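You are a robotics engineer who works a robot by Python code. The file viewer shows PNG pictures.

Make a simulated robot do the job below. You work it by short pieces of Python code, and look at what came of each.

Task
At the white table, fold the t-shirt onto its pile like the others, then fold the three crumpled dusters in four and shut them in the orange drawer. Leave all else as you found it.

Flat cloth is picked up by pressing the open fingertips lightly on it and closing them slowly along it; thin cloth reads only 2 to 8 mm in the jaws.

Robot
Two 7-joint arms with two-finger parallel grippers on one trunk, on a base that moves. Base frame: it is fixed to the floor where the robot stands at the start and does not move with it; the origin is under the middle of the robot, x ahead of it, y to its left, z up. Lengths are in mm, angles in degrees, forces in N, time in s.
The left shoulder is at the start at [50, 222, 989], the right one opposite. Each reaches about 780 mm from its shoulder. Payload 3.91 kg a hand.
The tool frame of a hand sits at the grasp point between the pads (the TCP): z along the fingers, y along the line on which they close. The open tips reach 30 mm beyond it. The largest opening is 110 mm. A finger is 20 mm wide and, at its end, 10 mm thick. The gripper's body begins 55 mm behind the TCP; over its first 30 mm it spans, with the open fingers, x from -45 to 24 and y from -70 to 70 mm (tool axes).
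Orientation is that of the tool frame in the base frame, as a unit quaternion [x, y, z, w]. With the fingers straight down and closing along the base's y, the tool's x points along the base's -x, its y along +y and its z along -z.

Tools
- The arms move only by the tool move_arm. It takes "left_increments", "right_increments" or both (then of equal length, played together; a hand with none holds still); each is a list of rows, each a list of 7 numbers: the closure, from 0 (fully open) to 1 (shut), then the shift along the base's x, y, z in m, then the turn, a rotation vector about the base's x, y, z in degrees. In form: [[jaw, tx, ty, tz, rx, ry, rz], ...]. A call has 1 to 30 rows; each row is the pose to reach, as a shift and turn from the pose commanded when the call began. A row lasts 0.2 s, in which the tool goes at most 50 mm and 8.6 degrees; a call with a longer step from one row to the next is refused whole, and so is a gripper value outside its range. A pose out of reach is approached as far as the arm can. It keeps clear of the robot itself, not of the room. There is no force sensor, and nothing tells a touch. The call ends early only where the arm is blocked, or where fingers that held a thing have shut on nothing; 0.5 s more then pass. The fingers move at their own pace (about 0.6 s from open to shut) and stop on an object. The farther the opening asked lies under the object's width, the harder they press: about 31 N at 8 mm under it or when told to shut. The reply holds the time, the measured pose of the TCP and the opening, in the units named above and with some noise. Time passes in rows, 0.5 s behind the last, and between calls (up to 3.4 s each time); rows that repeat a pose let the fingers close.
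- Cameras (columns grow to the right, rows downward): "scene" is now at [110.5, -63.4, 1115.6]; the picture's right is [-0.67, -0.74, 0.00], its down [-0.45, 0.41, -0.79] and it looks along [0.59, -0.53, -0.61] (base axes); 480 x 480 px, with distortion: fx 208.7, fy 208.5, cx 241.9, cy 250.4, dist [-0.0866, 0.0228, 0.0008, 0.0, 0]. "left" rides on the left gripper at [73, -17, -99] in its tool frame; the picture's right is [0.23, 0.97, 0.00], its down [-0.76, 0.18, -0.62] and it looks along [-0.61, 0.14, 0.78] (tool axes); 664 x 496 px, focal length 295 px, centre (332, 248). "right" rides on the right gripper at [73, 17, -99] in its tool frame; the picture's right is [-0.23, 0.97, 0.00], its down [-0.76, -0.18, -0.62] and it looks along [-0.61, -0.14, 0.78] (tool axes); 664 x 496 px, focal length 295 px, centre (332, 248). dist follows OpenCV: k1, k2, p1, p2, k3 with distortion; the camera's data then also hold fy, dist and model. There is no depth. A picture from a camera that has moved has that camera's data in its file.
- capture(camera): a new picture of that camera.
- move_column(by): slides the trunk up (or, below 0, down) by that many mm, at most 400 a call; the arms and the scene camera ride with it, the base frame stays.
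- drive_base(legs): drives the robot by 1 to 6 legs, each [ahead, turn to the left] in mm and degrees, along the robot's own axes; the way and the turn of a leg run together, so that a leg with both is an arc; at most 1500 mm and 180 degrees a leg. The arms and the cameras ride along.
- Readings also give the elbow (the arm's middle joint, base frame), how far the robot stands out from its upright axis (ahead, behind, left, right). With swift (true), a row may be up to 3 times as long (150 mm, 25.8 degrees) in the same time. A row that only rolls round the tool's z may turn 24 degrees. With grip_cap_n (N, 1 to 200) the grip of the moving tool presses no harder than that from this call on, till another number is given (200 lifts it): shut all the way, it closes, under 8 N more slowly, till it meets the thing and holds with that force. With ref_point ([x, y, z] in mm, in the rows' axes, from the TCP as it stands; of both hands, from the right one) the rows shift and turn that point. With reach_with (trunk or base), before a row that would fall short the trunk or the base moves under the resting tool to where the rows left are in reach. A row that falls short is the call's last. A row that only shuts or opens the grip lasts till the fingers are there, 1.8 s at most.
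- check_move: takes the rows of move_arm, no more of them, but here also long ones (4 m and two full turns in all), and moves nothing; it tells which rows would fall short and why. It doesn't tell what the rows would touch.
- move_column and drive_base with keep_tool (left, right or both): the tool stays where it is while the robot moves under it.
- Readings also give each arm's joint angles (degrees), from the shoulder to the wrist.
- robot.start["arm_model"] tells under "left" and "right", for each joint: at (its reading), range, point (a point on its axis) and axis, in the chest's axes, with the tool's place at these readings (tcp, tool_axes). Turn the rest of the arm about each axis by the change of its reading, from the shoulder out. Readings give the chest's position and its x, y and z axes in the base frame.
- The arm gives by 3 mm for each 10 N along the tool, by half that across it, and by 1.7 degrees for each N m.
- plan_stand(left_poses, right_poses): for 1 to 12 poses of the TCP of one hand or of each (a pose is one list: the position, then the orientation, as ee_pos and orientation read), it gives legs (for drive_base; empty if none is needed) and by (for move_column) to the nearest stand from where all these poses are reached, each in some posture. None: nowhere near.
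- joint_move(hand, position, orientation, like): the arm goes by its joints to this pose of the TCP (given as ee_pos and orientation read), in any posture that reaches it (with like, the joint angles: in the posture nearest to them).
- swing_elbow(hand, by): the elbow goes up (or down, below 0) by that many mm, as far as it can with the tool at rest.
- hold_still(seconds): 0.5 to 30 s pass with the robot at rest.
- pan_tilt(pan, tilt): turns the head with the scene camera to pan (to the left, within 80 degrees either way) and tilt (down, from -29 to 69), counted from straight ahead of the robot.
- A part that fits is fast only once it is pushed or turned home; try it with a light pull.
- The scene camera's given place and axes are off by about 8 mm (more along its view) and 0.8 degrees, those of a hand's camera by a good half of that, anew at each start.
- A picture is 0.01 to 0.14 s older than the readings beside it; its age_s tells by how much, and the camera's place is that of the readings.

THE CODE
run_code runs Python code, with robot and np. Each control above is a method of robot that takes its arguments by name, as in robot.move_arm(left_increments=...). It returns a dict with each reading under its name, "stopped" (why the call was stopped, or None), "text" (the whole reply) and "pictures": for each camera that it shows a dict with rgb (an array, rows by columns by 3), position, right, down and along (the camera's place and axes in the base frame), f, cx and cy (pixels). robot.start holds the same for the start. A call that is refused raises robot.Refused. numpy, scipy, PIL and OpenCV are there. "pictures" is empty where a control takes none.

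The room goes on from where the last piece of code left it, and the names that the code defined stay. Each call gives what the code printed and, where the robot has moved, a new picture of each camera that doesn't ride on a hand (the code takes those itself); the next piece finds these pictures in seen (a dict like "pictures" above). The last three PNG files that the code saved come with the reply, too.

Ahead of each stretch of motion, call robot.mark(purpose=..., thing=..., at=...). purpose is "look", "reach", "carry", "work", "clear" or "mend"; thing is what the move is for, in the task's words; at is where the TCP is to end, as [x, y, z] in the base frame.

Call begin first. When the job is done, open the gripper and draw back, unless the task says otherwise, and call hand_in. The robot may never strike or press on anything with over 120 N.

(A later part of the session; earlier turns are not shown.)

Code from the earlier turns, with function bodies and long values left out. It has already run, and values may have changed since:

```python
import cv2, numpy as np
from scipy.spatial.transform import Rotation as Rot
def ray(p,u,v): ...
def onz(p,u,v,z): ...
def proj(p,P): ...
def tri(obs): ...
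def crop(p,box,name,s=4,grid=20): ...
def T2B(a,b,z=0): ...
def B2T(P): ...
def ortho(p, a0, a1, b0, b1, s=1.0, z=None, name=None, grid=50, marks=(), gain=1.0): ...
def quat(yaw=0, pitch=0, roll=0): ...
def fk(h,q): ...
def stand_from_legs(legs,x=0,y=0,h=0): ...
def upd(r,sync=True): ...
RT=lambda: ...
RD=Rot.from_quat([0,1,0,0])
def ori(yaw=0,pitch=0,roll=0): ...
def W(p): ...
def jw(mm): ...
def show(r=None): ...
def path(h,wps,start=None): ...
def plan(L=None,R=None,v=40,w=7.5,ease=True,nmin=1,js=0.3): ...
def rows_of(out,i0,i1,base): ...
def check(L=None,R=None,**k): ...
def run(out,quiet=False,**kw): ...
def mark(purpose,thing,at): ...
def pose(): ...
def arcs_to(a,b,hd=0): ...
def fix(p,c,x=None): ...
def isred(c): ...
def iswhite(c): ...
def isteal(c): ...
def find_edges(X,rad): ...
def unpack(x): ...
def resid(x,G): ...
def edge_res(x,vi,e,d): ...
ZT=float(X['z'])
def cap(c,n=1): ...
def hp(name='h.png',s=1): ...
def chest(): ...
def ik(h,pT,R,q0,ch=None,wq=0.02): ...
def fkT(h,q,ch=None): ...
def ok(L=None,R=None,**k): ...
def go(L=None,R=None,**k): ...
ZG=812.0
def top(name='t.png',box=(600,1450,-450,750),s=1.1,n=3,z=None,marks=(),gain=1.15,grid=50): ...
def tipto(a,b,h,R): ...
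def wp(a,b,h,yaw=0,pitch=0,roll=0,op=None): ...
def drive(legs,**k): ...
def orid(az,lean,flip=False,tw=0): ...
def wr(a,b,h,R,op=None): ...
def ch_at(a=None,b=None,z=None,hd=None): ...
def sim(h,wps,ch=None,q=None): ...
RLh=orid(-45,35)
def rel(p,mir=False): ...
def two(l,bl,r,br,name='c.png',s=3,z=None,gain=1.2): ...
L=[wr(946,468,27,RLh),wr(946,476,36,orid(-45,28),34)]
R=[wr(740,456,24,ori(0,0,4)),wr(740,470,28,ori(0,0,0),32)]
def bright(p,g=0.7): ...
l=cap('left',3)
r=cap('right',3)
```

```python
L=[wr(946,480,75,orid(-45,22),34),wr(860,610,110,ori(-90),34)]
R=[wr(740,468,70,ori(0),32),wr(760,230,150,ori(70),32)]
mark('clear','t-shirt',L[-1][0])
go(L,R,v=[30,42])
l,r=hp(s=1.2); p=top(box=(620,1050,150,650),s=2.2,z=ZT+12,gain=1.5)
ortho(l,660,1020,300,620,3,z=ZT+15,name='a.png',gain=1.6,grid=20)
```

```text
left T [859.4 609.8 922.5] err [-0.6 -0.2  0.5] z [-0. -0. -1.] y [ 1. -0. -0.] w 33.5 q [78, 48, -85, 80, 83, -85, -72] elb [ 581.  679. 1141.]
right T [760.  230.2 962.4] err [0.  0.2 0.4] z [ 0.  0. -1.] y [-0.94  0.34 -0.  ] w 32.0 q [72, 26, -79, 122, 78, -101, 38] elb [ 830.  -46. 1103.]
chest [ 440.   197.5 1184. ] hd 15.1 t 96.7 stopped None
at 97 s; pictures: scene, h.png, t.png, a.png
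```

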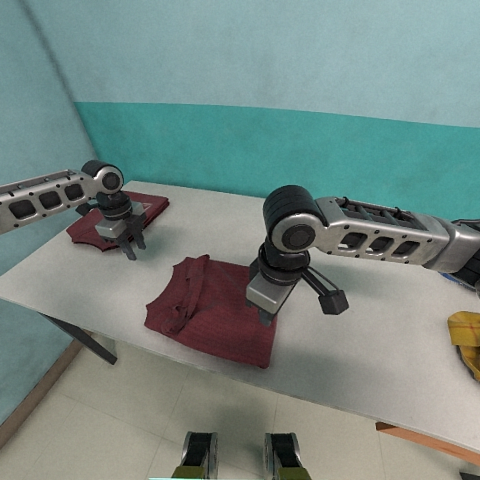

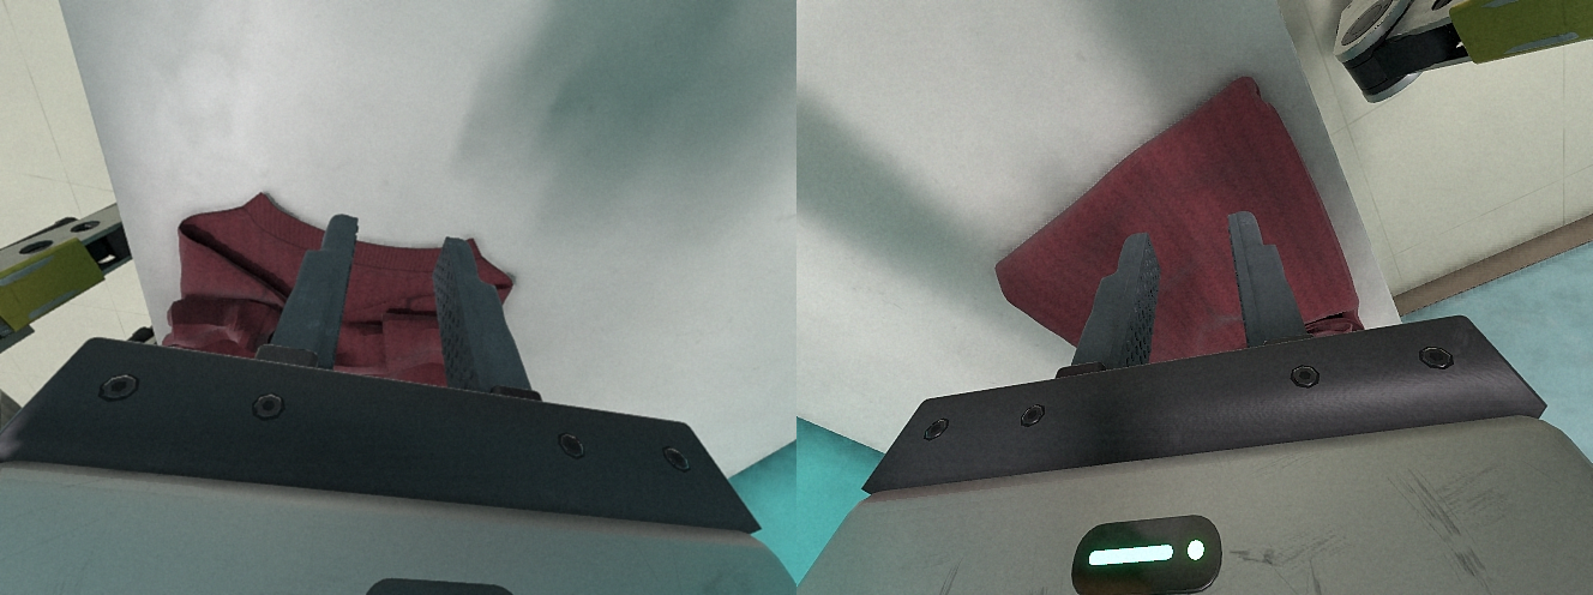

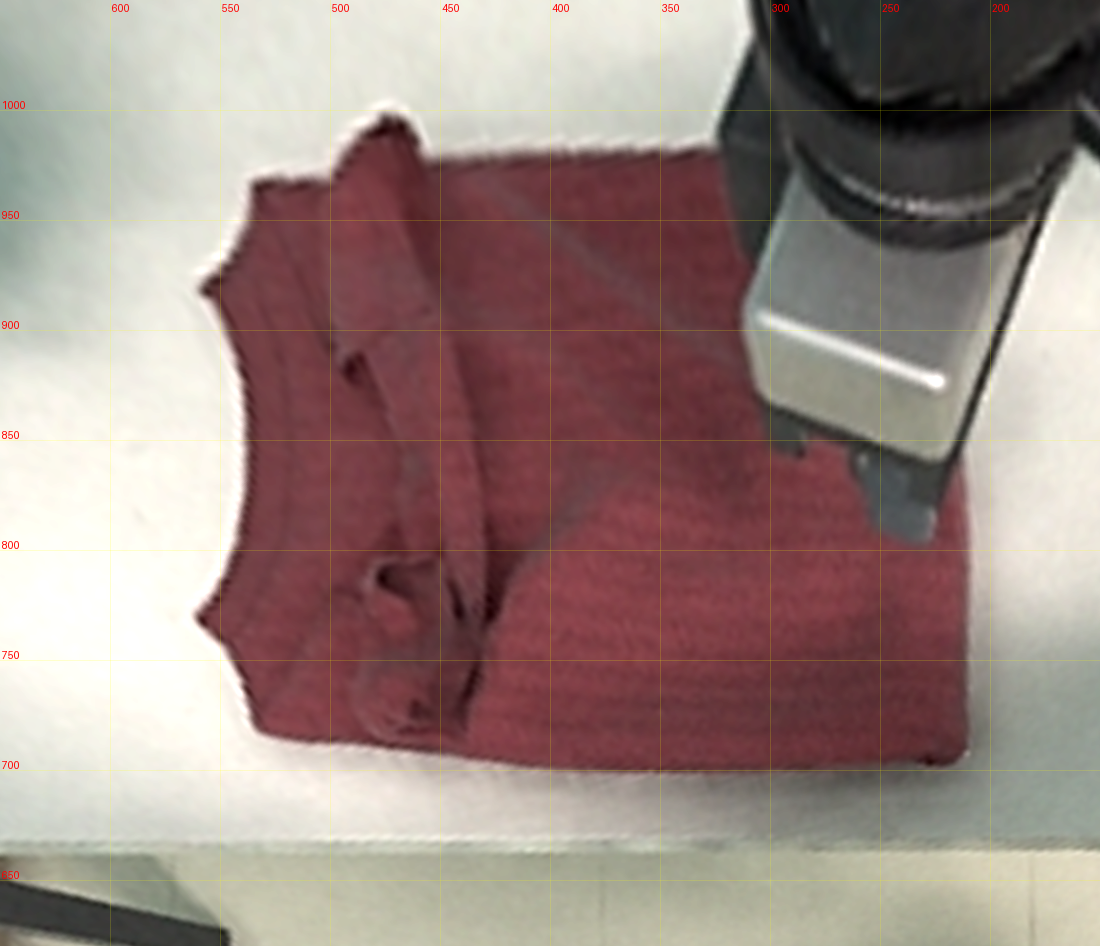

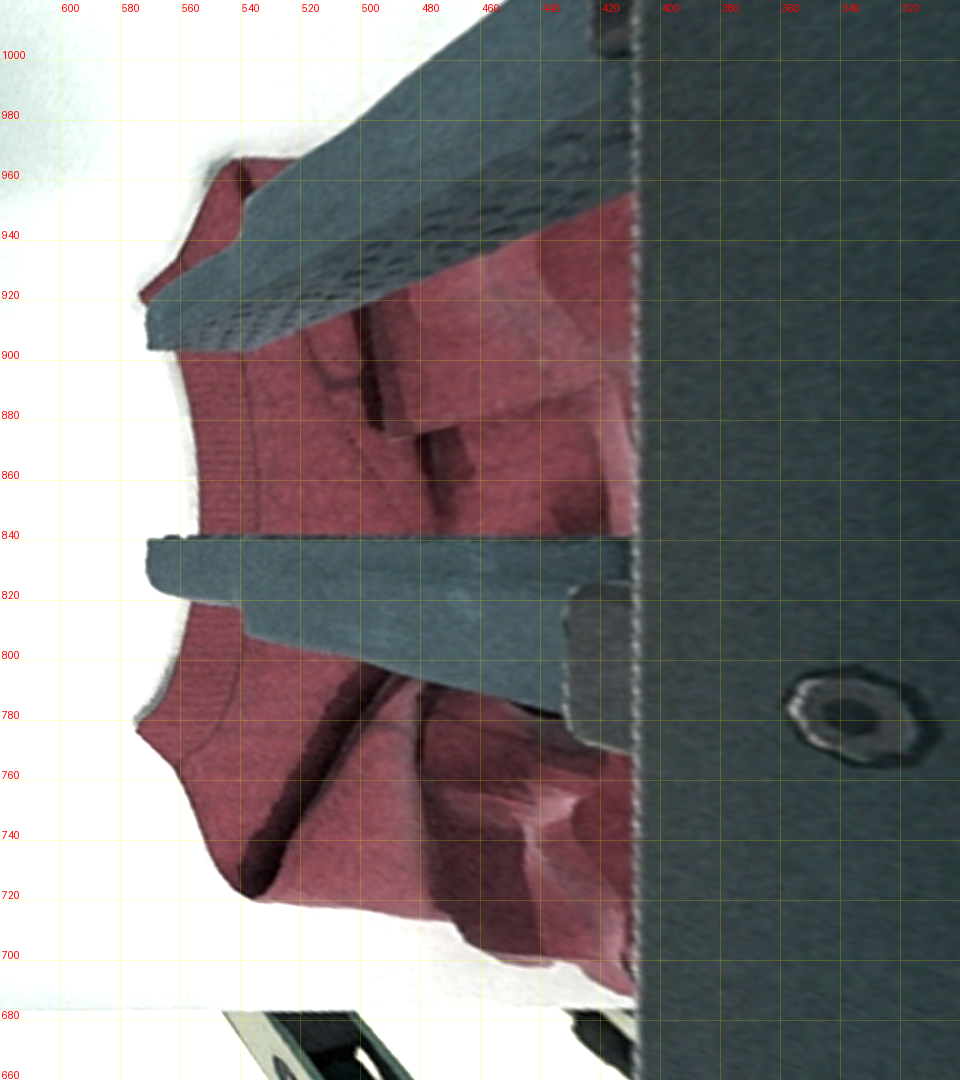

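```python
mark('reach','t-shirt',[935,460,ZG+15])
drive([[-16,32]])
R12=ori(0,12)
L=[wr(660,640,100,ori(-20,6),60),wr(745,470,75,R12,88),wr(748,458,50,R12,88)]
R=[wr(830,400,115,ori(45,6),60),wr(932,460,75,R12,88),wr(935,462,50,R12,88)]
sim('left',L+[wr(748,555,14,R12)]); sim('right',R+[wr(935,555,14,R12)])
go(L,R,v=[40,35,15])
l,r=hp(s=1.2); two(l,(680,900,350,600),r,(830,1050,350,600),z=ZT+18,gain=1.5,s=2.6)
```

```text
left T [563.1 762.1 922. ] err [0. 0. 0.] z [-0. -0. -1.] y [ 0.85  0.53 -0.  ] w 33.5 q [78, 47, -85, 80, 83, -85, -72] elb [ 291.  672. 1141.]
right T [680.1 387.4 962. ] err [0. 0. 0.] z [ 0.  0. -1.] y [-0.98 -0.21 -0.  ] w 32.0 q [72, 26, -79, 122, 78, -101, 38] elb [ 886.  192. 1103.]
chest [ 426.9  189.5 1184. ] hd 47.2 t 98.7 stopped None
left [657. 640. 912.] [ 74  35 -83  92  76 -82 -12] err 0.0 elb [ 349.  663. 1115.] wr [ 637.  640. 1101.]
left [739. 470. 886.] [ 66  13 -83  94  60 -82  33] err 0.0 elb [ 446.  608. 1067.] wr [ 699.  470. 1072.]
left [742. 458. 861.] [ 64  11 -85  92  58 -80  33] err 0.0 elb [ 450.  599. 1055.] wr [ 702.  458. 1047.]
left [742. 555. 825.] [ 63  17 -84  80  61 -72  16] err 0.0 elb [ 423.  614. 1053.] wr [ 702.  555. 1011.]
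right [827. 400. 927.] [ 68  38 -76 107  68 -98  68] err 0.0 elb [ 904.  129. 1096.] wr [ 807.  400. 1116.]
right [926. 460. 886.] [ 66  29 -74  78  57 -90  94] err 0.0 elb [ 887.  172. 1081.] wr [ 886.  460. 1072.]
right [929. 462. 861.] [ 65  28 -75  75  56 -87  93] err 0.0 elb [ 882.  175. 1072.] wr [ 889.  462. 1047.]
right [929. 555. 825.] [ 68   2 -76  31  55 -76  79] err 0.0 elb [ 805.  287. 1078.] wr [ 889.  555. 1011.]
left T [741.3 458.2 861. ] err [-0.4  0.2 -0.3] z [ 0.21  0.   -0.98] y [-0.  1.  0.] w 88.5 q [66, 11, -88, 92, 60, -78, 35] elb [ 453.  602. 1064.]
right T [928.2 462.6 861.4] err [-0.6  0.6  0.1] z [ 0.21 -0.   -0.98] y [ 0.  1. -0.] w 88.9 q [64, 28, -74, 75, 55, -88, 93] elb [ 881.  175. 1069.]
chest [ 426.5  189.6 1183.7] hd 47.2 t 102.7 stopped None
at 103 s; pictures: scene, a.png, b.png, c.png
```

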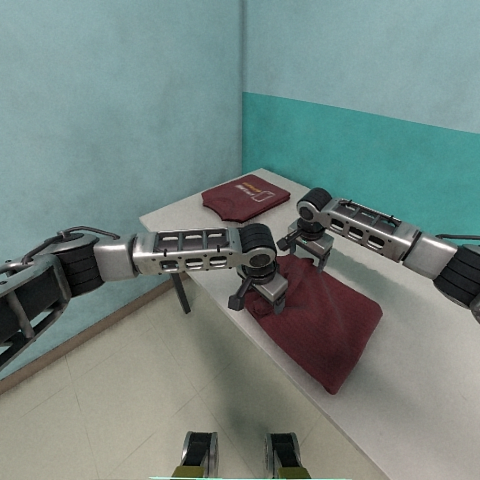

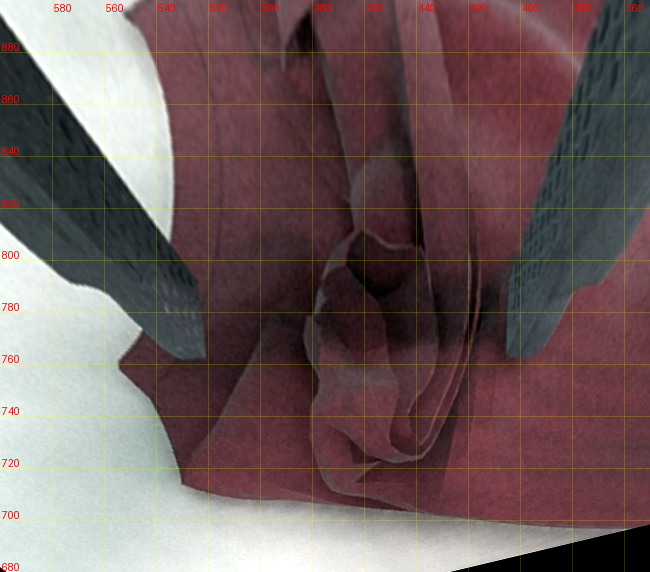

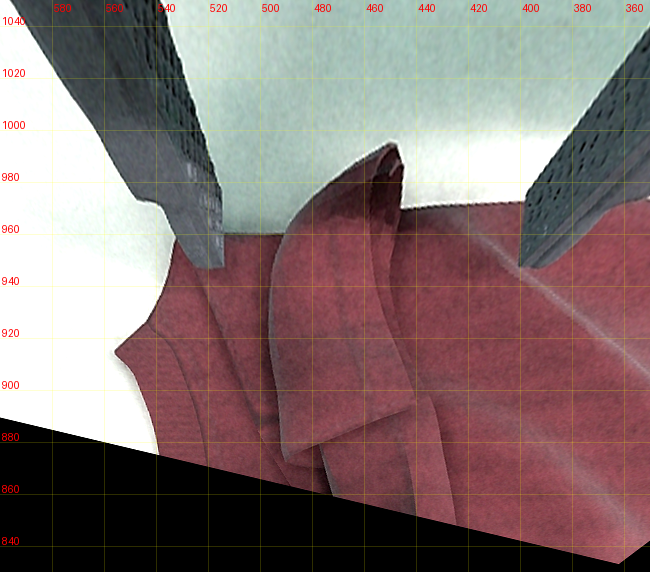

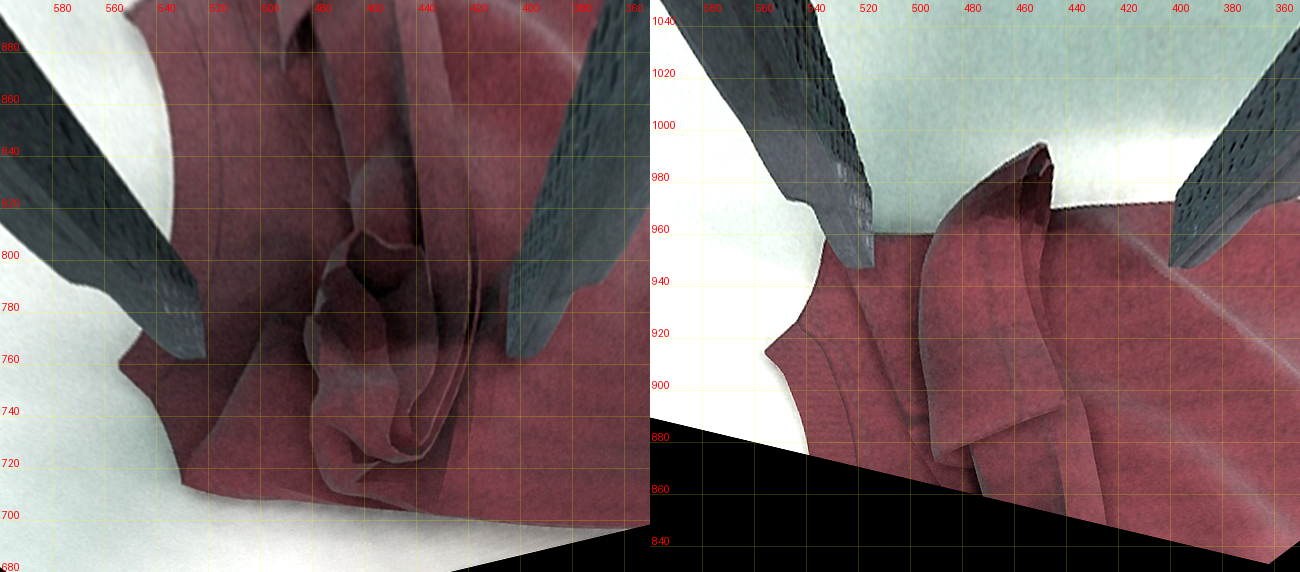

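```python
L=[wr(748,456,21,R12,88),wr(748,505,18,R12,74),wr(748,553,16,R12,56),wr(748,545,42,R12,56)]
R=[wr(937,474,17,R12,88),wr(937,515,16,R12,74),wr(937,556,15,R12,56),wr(937,545,42,R12,56)]
mark('work','t-shirt',L[2][0])
go(L,R,v=[14,12,12,14])
l,r=hp(s=1.2); two(l,(680,900,380,630),r,(830,1050,380,630),z=ZT+14,gain=1.5,s=2.6)
p=top(box=(620,1050,150,650),s=2.2,z=ZT+12,gain=1.5); hp(s=1.2)
```

```text
left T [740.8 545.2 853.5] err [-0.9  0.2  0.2] z [ 0.21  0.   -0.98] y [0. 1. 0.] w 57.7 q [67, 18, -86, 84, 64, -73, 20] elb [ 425.  623. 1073.]
right T [930.5 545.3 854. ] err [-0.3  0.3  0.7] z [ 0.21 -0.   -0.98] y [ 0.  1. -0.] w 55.0 q [68, 8, -73, 43, 53, -82, 83] elb [ 828.  266. 1080.]
chest [ 426.5  189.5 1184.2] hd 47.2 t 105.9 stopped None
at 106 s; pictures: scene, c.png, t.png, h.png
```

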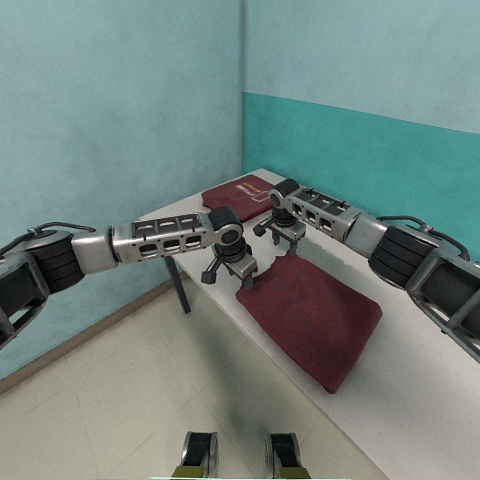

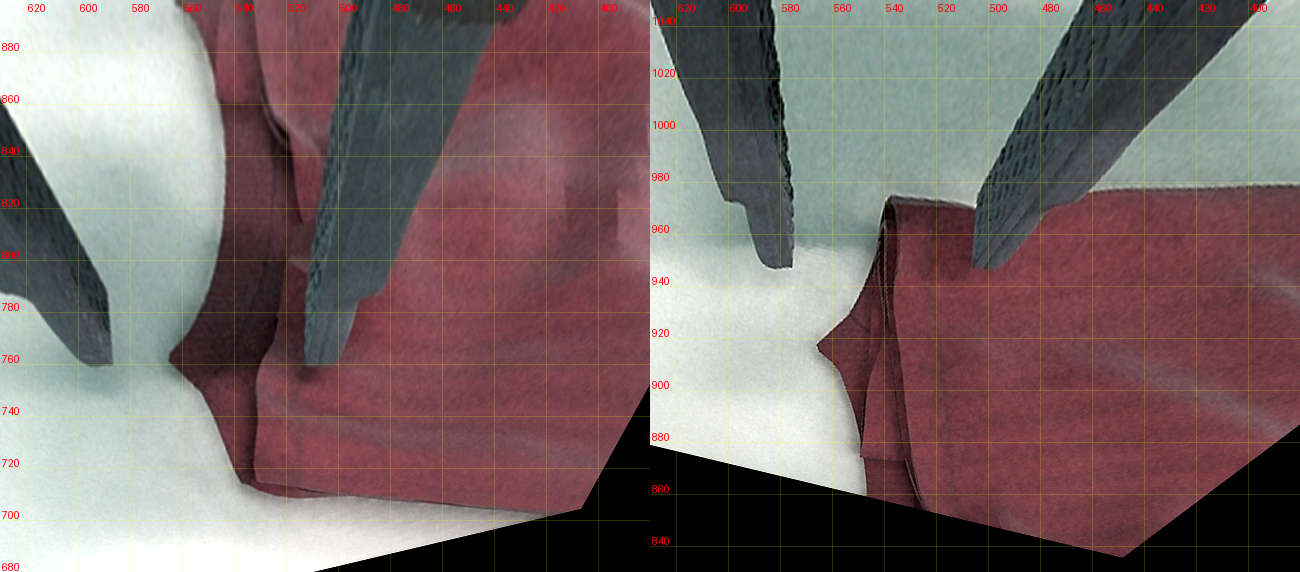

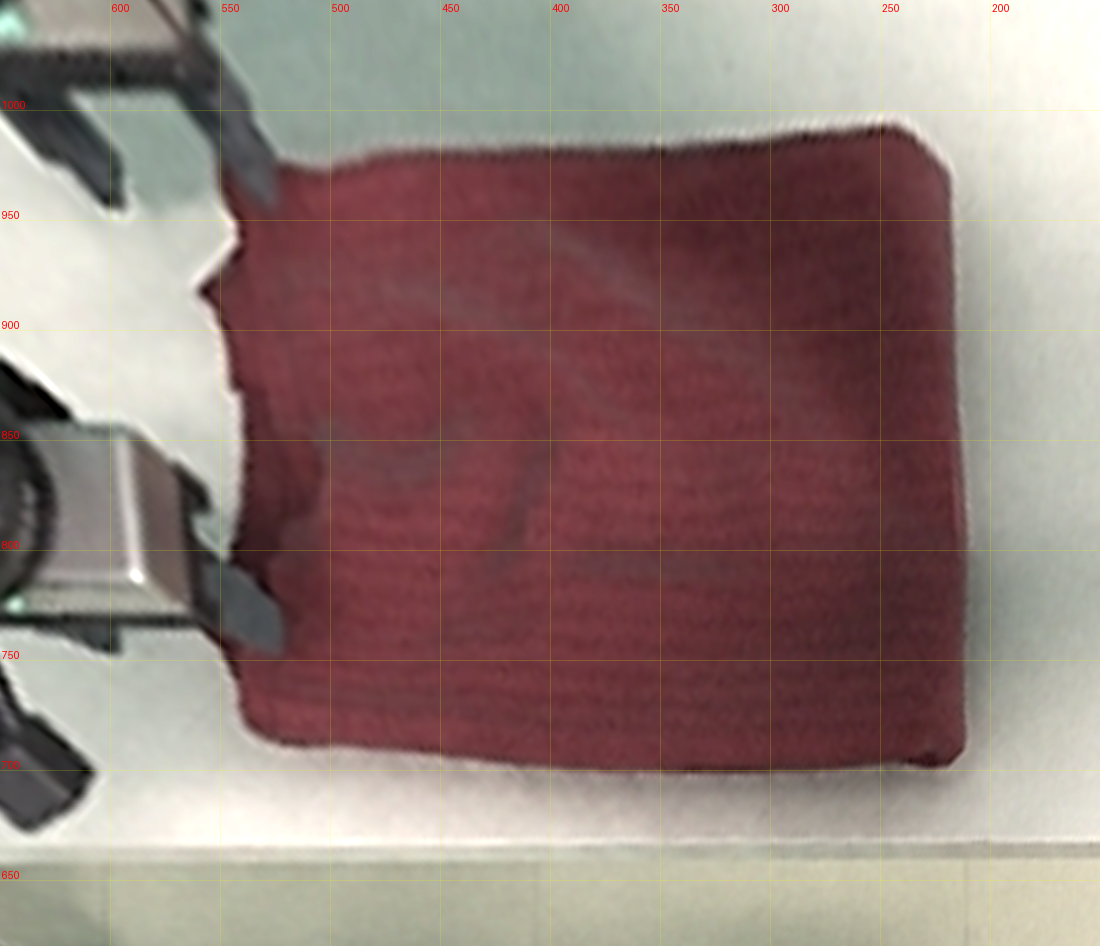

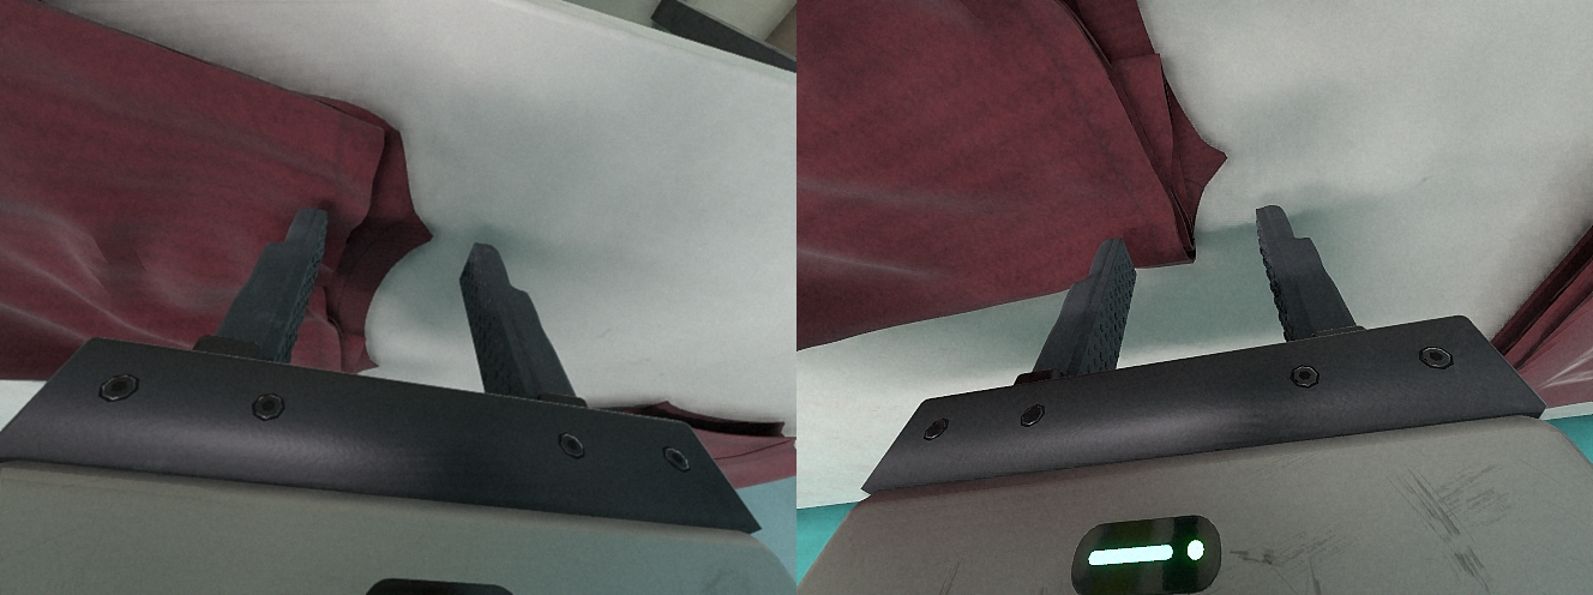

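```python
mark('reach','t-shirt',[928,515,ZG+5])
drive([[0,13]],keep_tool='both')
def stackwp(a,bi,g,dz=0,op=None,dh=9.7):
    ph=min(22,np.degrees(np.arcsin(min(1,dh/(g+6))))); s=np.sin(np.radians(ph)); c=np.cos(np.radians(ph))
    return wr(a,bi+g/2*c,0.9+(g/2+6)*s+dz,ori(0,12,-ph),g if op is None else op)
L=[stackwp(752,482,62,28),stackwp(752,482,62,0)]
R=[stackwp(929,486,62,28),stackwp(929,486,62,0)]
sim('right',R+[stackwp(929,486,14)]);sim('left',L+[stackwp(752,482,14)])
go(L,R,v=[16,9])
l,r=hp(s=1.2)
```

```text
left T [741.9 544.5 853. ] err [0. 0. 0.] z [ 0.21  0.   -0.98] y [0. 1. 0.] w 57.7 q [68, -1, -88, 68, 67, -72, 10] elb [ 417.  572. 1075.]
right T [930.8 544.3 853.7] err [0. 0. 0.] z [ 0.21 -0.   -0.98] y [-0.  1. -0.] w 55.0 q [63, 32, -71, 67, 55, -86, 94] elb [ 885.  258. 1072.]
chest [ 426.5  189.6 1183.8] hd 60.2 t 108.8 stopped None
right [923. 521. 845.] [ 63  31 -73  66  57 -92  95] err 0.0 elb [ 882.  262. 1070.] wr [ 884.  548. 1029.]
right [923. 521. 817.] [ 61  29 -74  62  55 -89  94] err 0.0 elb [ 874.  265. 1059.] wr [ 884.  548. 1001.]
right [923. 504. 815.] [ 63  22 -76  49  57 -98  90] err 0.0 elb [ 852.  298. 1062.] wr [887. 575. 987.]
left [746. 517. 845.] [ 66  -2 -85  65  72 -72   5] err 0.0 elb [ 421.  563. 1063.] wr [ 707.  544. 1029.]
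left [746. 517. 817.] [ 63  -3 -86  62  71 -69   3] err 0.0 elb [ 422.  555. 1051.] wr [ 707.  544. 1001.]
left [746. 500. 815.] [ 60  -5 -80  53  82 -72 -10] err 0.0 elb [ 427.  543. 1039.] wr [709. 571. 987.]
left T [745.8 516.7 817.5] err [-0.1 -0.2  0.3] z [ 0.2  -0.14 -0.97] y [ 0.03  0.99 -0.14] w 60.8 q [63, -4, -86, 61, 71, -70, 2] elb [ 423.  554. 1051.]
right T [922.3 520.8 818.7] err [-0.6 -0.1  1.5] z [ 0.21 -0.14 -0.97] y [ 0.03  0.99 -0.14] w 60.8 q [61, 29, -73, 63, 55, -89, 94] elb [ 874.  265. 1058.]
chest [ 426.2  189.3 1183.9] hd 60.2 t 110.3 stopped None
at 110 s; pictures: scene, h.png
```

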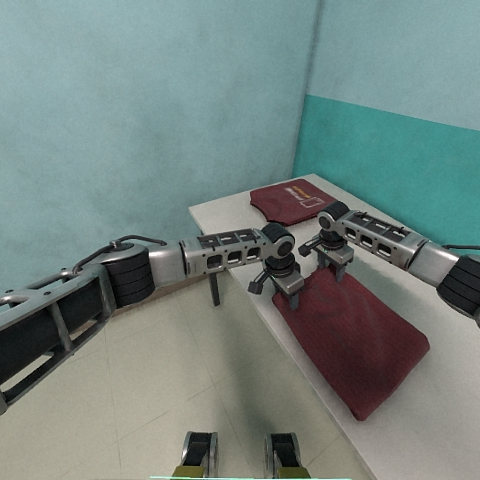

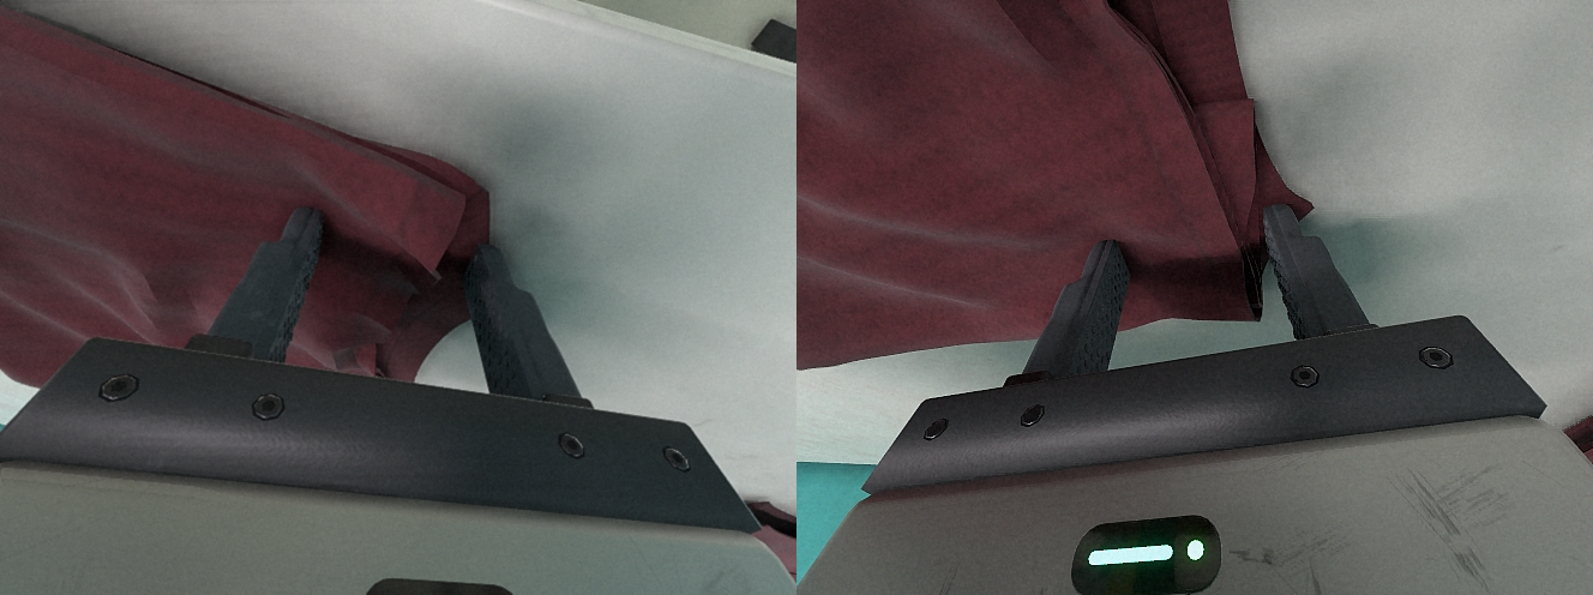

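```python
gs=[60,50,40,30,22,15]
L=[stackwp(752,482,g,-1.4) for g in gs]+[stackwp(752,482,13,-0.8,op=0)]
R=[stackwp(929,486,g,-0.4) for g in gs]+[stackwp(929,486,13,0,op=0)]
mark('work','t-shirt',L[-1][0])
go(L,R,v=5,w=3,js=0.05,ease=False)
l=cap('left',2); r=cap('right',2)
crop(bright(l),(180,80,500,290),'a.png',3.5,0); crop(bright(r),(160,80,480,290),'b.png',3.5,0)
```

```text
left T [746.5 499.1 816.7] err [ 0.2 -0.2  2.7] z [ 0.2  -0.38 -0.91] y [ 0.08  0.93 -0.37] w 9.4 q [60, -5, -80, 53, 82, -72, -10] elb [ 428.  542. 1039.]
right T [923.4 503.4 817.7] err [0.2 0.2 2.9] z [ 0.19 -0.38 -0.9 ] y [ 0.08  0.93 -0.37] w 7.8 q [63, 22, -75, 49, 56, -99, 89] elb [ 851.  298. 1061.]
chest [ 425.9  189.1 1183.8] hd 60.2 t 113.3 stopped None
at 113 s; pictures: scene, a.png, b.png
```

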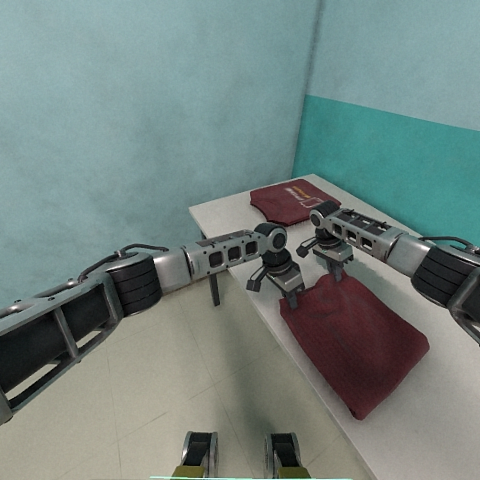

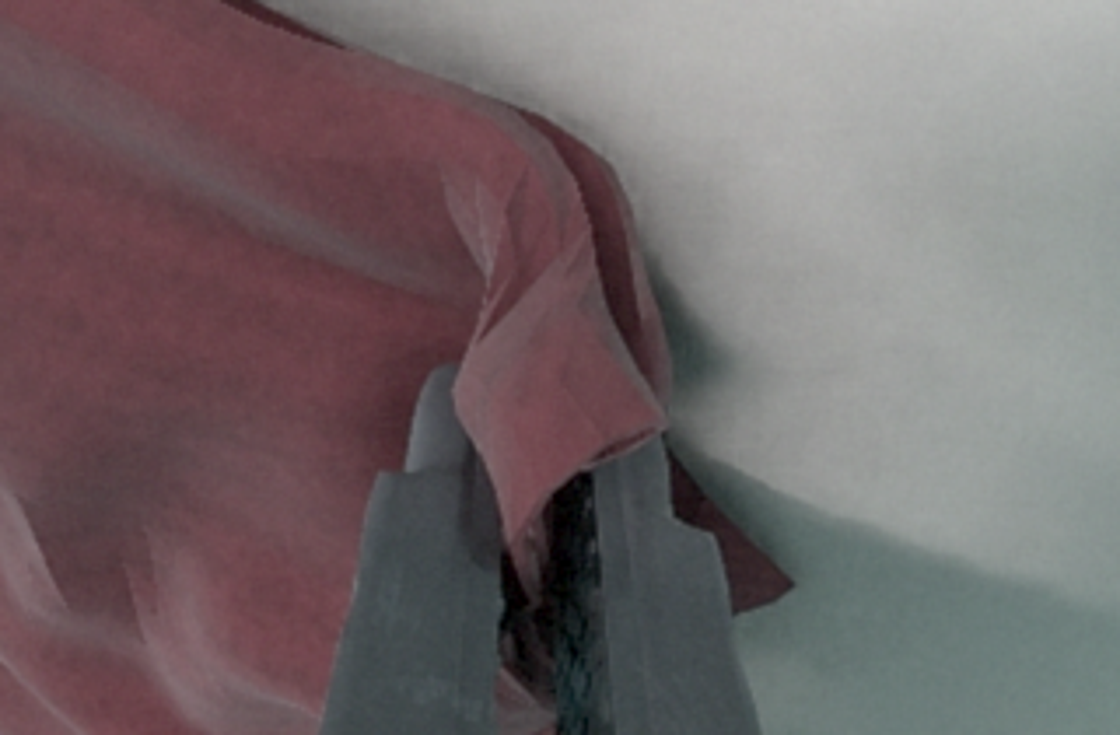

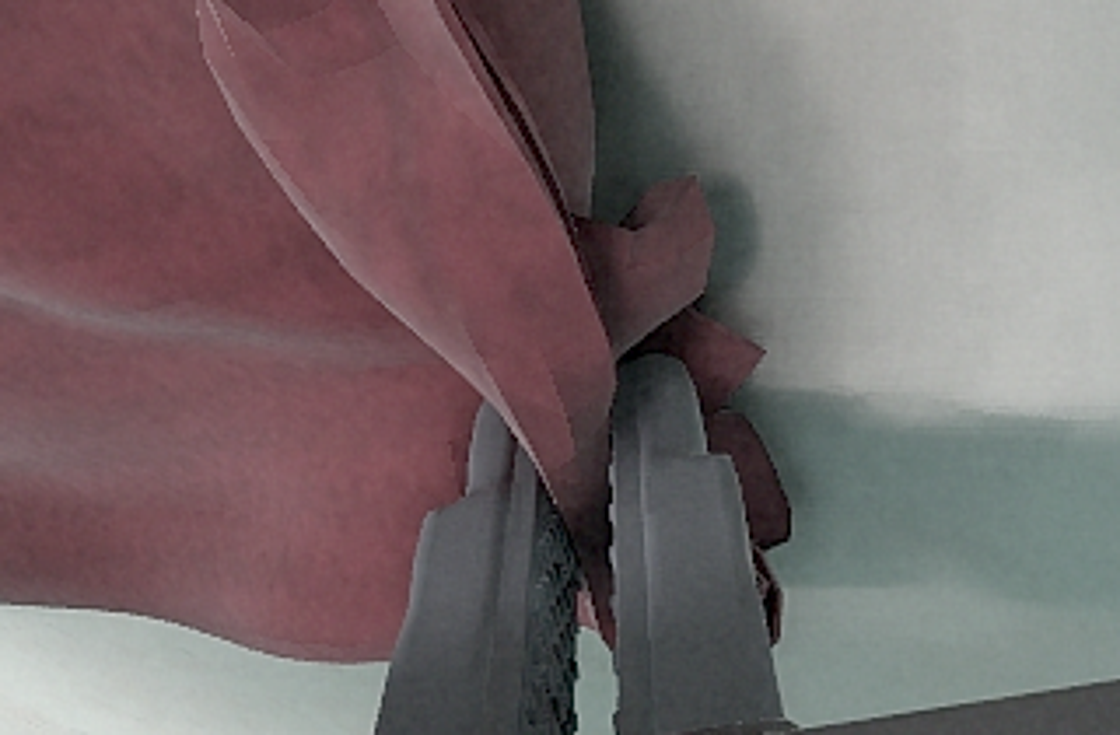

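```python
Rk=ori(0,12,-12)
L=[wr(752,484,30,ori(0,12,-18)),wr(752,474,70,Rk)]
R=[wr(929,488,30,ori(0,12,-18)),wr(929,478,70,Rk)]
mark('carry','t-shirt',L[-1][0])
go(L,R,v=[10,16])
l=cap('left',2); r=cap('right',2)
crop(bright(l),(120,20,520,300),'a.png',3,0); crop(bright(r),(120,20,520,300),'b.png',3,0)
p=cap('scene',3); crop(bright(p),(230,200,450,430),'c.png',5,0)
```

```text
left T [745.6 480.7 881. ] err [-0.3  0.5  0.3] z [ 0.2  -0.21 -0.96] y [ 0.05  0.98 -0.2 ] w 9.0 q [67, -2, -83, 72, 75, -76, 10] elb [ 422.  566. 1071.]
right T [922.7 484.1 880.9] err [-0.2 -0.1  0.2] z [ 0.2  -0.21 -0.96] y [ 0.04  0.98 -0.2 ] w 6.6 q [64, 37, -71, 77, 59, -101, 97] elb [ 900.  236. 1081.]
chest [ 426.6  189.5 1184.4] hd 60.2 t 115.2 stopped None
at 116 s; pictures: scene, a.png, b.png, c.png
```

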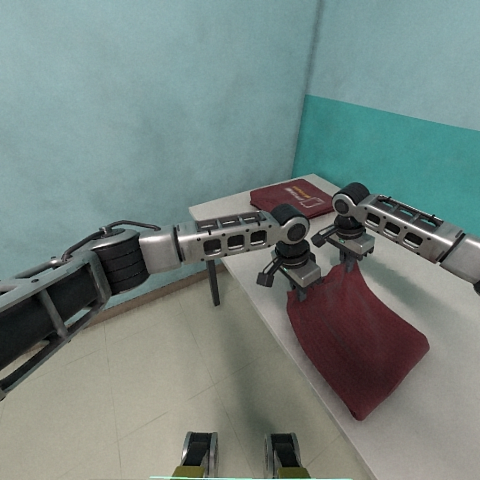

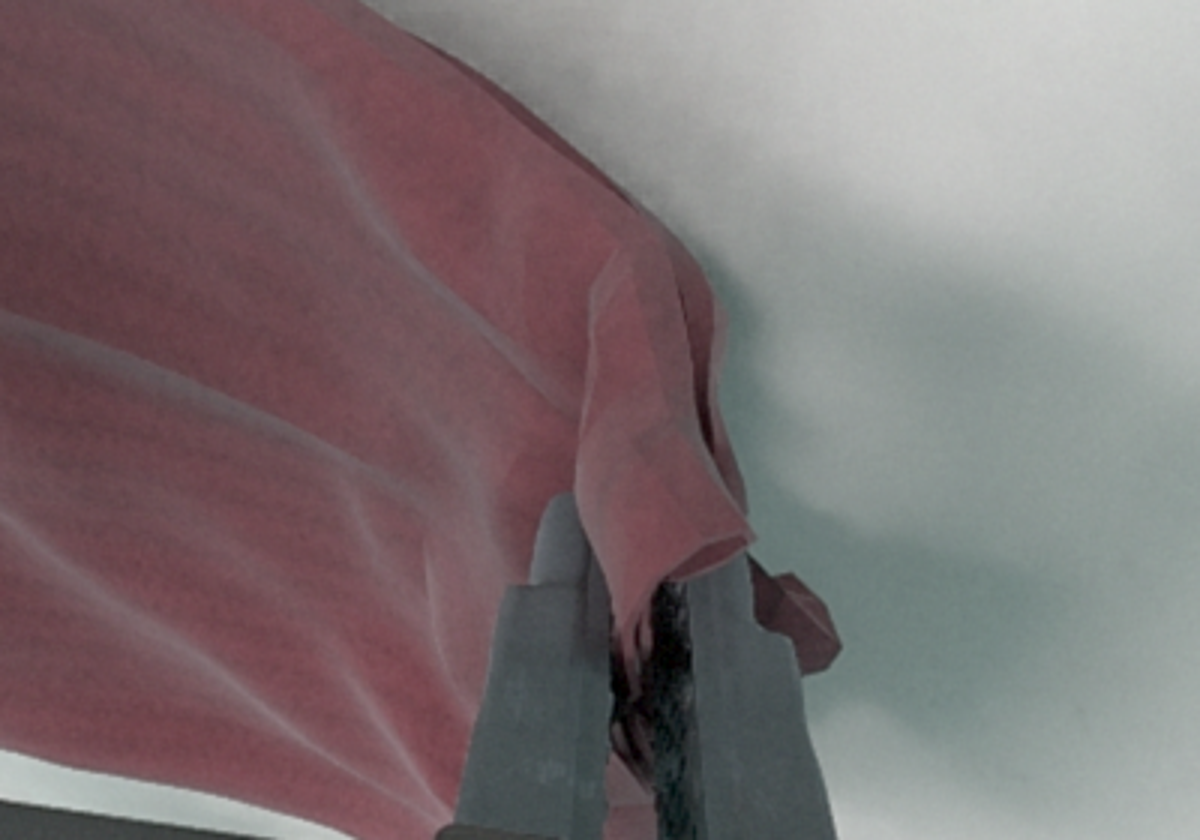

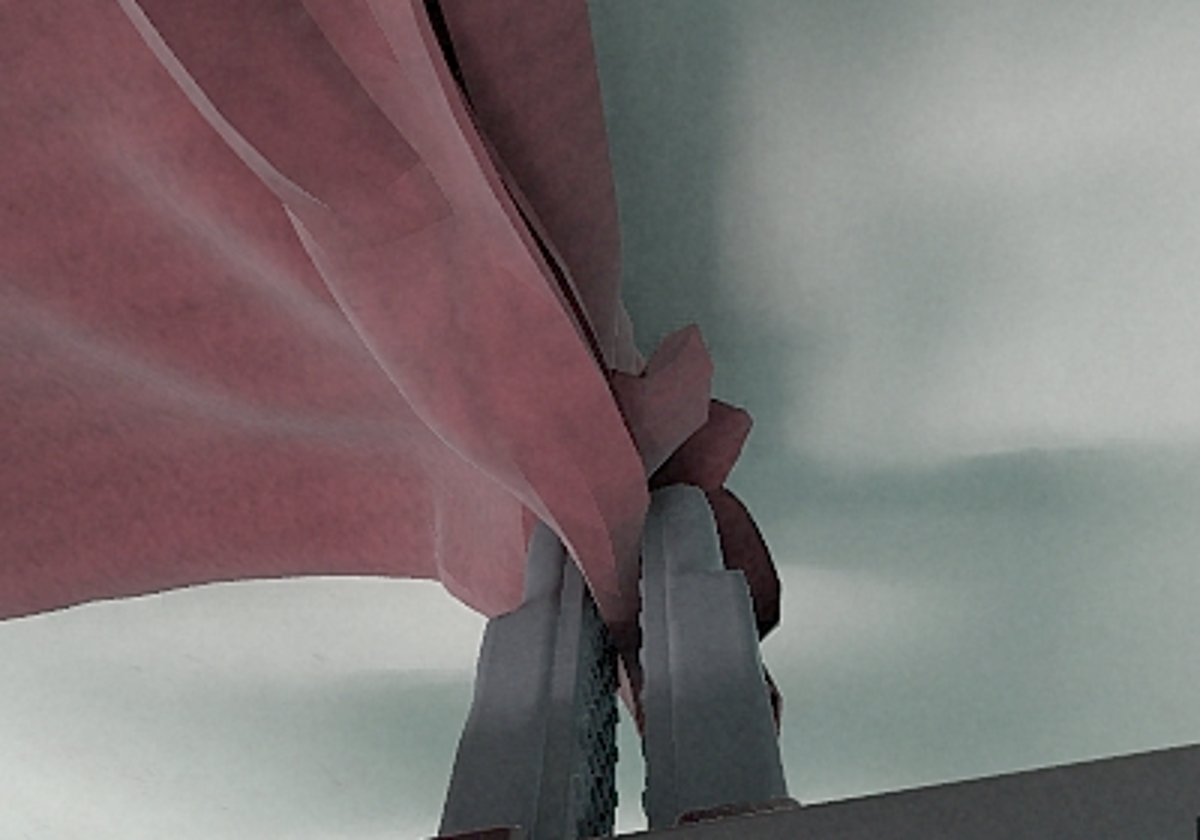

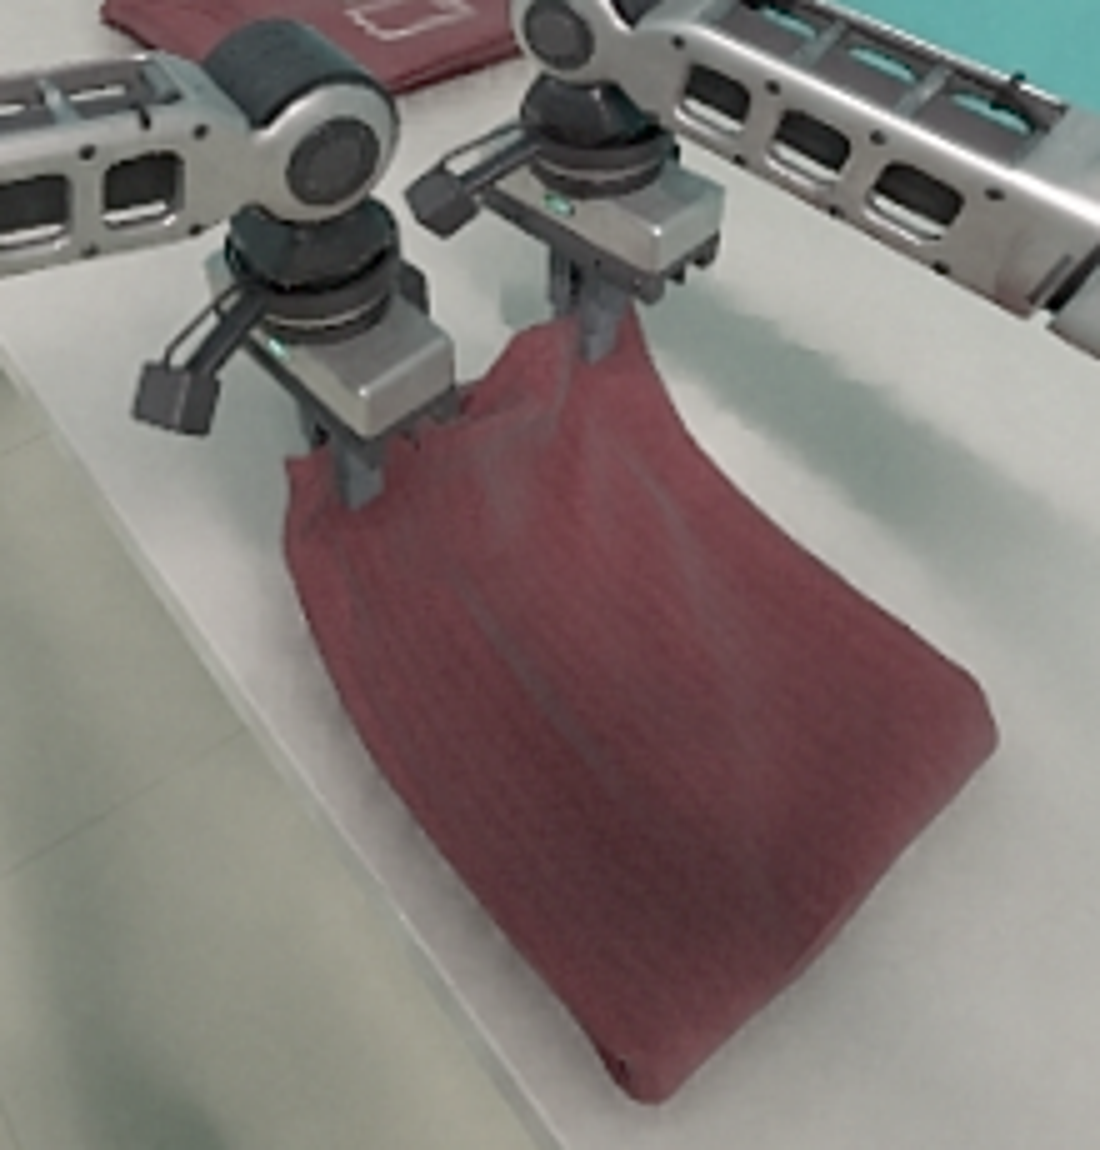

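```python
def pair(ca,cb,h,az,lean,half=88.5,op=None,laz=None):
    "two hands side by side; az: the way the print faces (across the line of the hands)"
    u=np.array([-np.sin(np.radians(az)),np.cos(np.radians(az))])
    laz=az if laz is None else laz
    R=RT()*Rot.from_euler('z',laz,degrees=True)*Rot.from_euler('y',-lean,degrees=True)*Rot.from_euler('z',az-laz-90,degrees=True)*RD
    return wr(ca+half*u[0],cb+half*u[1],h,R,op),wr(ca-half*u[0],cb-half*u[1],h,R,op)
seq=[pair(838,485,190,90,18,laz=50),pair(825,515,310,86,38,laz=60),pair(760,580,348,74,55,laz=64),pair(672,618,350,60,65)]
L=[s[0] for s in seq];R=[s[1] for s in seq]
qL=sim('left',L);qR=sim('right',R)
ch=ch_at(a=485,b=725,hd=10)
seq2=[pair(1000,830,350,5,65),pair(1280,910,335,0,78),pair(1270,910,290,0,75),pair(1120,910,160,0,55),pair(985,910,50,0,35)]
sim('left',[s[0] for s in seq2],ch,qL);sim('right',[s[1] for s in seq2],ch,qR)
mark('carry','t-shirt',L[-1][0])
go(L,R,v=[28,28,26,24],w=6)
p=cap('scene',3); crop(bright(p),(0,0,480,480),'c.png',2.4,0); hp(s=1.2);
```

```text
left [ 744.  478. 1001.] [ 84  -7 -84  86  66 -93  31] err 0.0 elb [ 452.  568. 1155.] wr [ 706.  433. 1181.]
left [ 727.  505. 1116.] [  98   -4  -82   96   61 -102   31] err 0.0 elb [ 440.  576. 1230.] wr [ 669.  404. 1265.]
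left [ 664.  582. 1147.] [ 105   12  -89  112   51 -100   20] err 0.0 elb [ 363.  612. 1260.] wr [ 596.  442. 1256.]
left [ 582.  639. 1145.] [107  35 -97 131  37 -90   8] err 0.0 elb [ 247.  633. 1256.] wr [ 496.  490. 1225.]
right [ 921.  478. 1001.] [ 65  55 -58 104  64 -93 102] err 0.0 elb [ 933.  156. 1116.] wr [ 883.  433. 1181.]
right [ 904.  493. 1116.] [ 71  57 -51 116  61 -91 112] err 0.0 elb [ 938.  148. 1141.] wr [ 846.  392. 1265.]
right [ 834.  534. 1147.] [ 69  47 -50 125  42 -91 136] err 0.0 elb [ 927.  195. 1122.] wr [ 766.  394. 1256.]
right [ 735.  550. 1145.] [  69   28  -60  130   18 -107  158] err 0.0 elb [ 880.  283. 1098.] wr [ 649.  401. 1225.]
left [ 965.  916. 1145.] [106  41 -99 125  36 -77   0] err 0.0 elb [ 690. 1170. 1247.] wr [ 794.  901. 1225.]
left [1251.  998. 1123.] [  93   11 -108   34   39  -13  -20] err 0.1 elb [ 781. 1040. 1194.] wr [1065.  999. 1163.]
left [1241.  998. 1080.] [  89   13 -106   38   33  -15  -17] err 0.0 elb [ 777. 1050. 1176.] wr [1057.  999. 1129.]
left [1095.  998.  959.] [  90   35 -112   84   32  -36  -11] err 0.0 elb [ 719. 1150. 1175.] wr [ 940.  999. 1068.]
left [968. 998. 857.] [  87   43 -120  101   40  -43  -12] err 0.0 elb [ 690. 1178. 1162.] wr [ 859.  999. 1012.]
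right [ 981.  739. 1145.] [  71   22  -63  122   14 -109  160] err 0.0 elb [ 856.  467. 1103.] wr [ 809.  724. 1225.]
right [1251.  822. 1123.] [ 84 -10 -73  25   0 -46 165] err 0.1 elb [ 845.  634. 1159.] wr [1065.  821. 1163.]
right [1241.  822. 1080.] [ 80  -8 -73  30  -1 -48 166] err 0.0 elb [ 846.  625. 1137.] wr [1058.  822. 1129.]
right [1095.  822.  959.] [ 65   6 -76  74   9 -79 168] err 0.0 elb [ 842.  550. 1061.] wr [ 940.  822. 1068.]
right [968. 822. 857.] [ 52   7 -76  87  17 -90 172] err 0.0 elb [ 809.  537. 1004.] wr [ 859.  822. 1012.]
left T [ 581.8  638.8 1144.7] err [0.1 0.1 0. ] z [ 0.45  0.79 -0.42] y [0.21 0.36 0.91] w 8.6 q [108, 35, -99, 130, 38, -90, 9] elb [ 247.  632. 1261.]
right T [ 734.9  550.8 1144.8] err [-0.2  0.6  0.1] z [ 0.45  0.79 -0.42] y [0.21 0.37 0.91] w 5.9 q [72, 29, -63, 130, 20, -106, 161] elb [ 885.  282. 1108.]
chest [ 426.5  189.6 1183.3] hd 60.2 t 120.0 stopped None
at 121 s; pictures: scene, c.png, h.png
```

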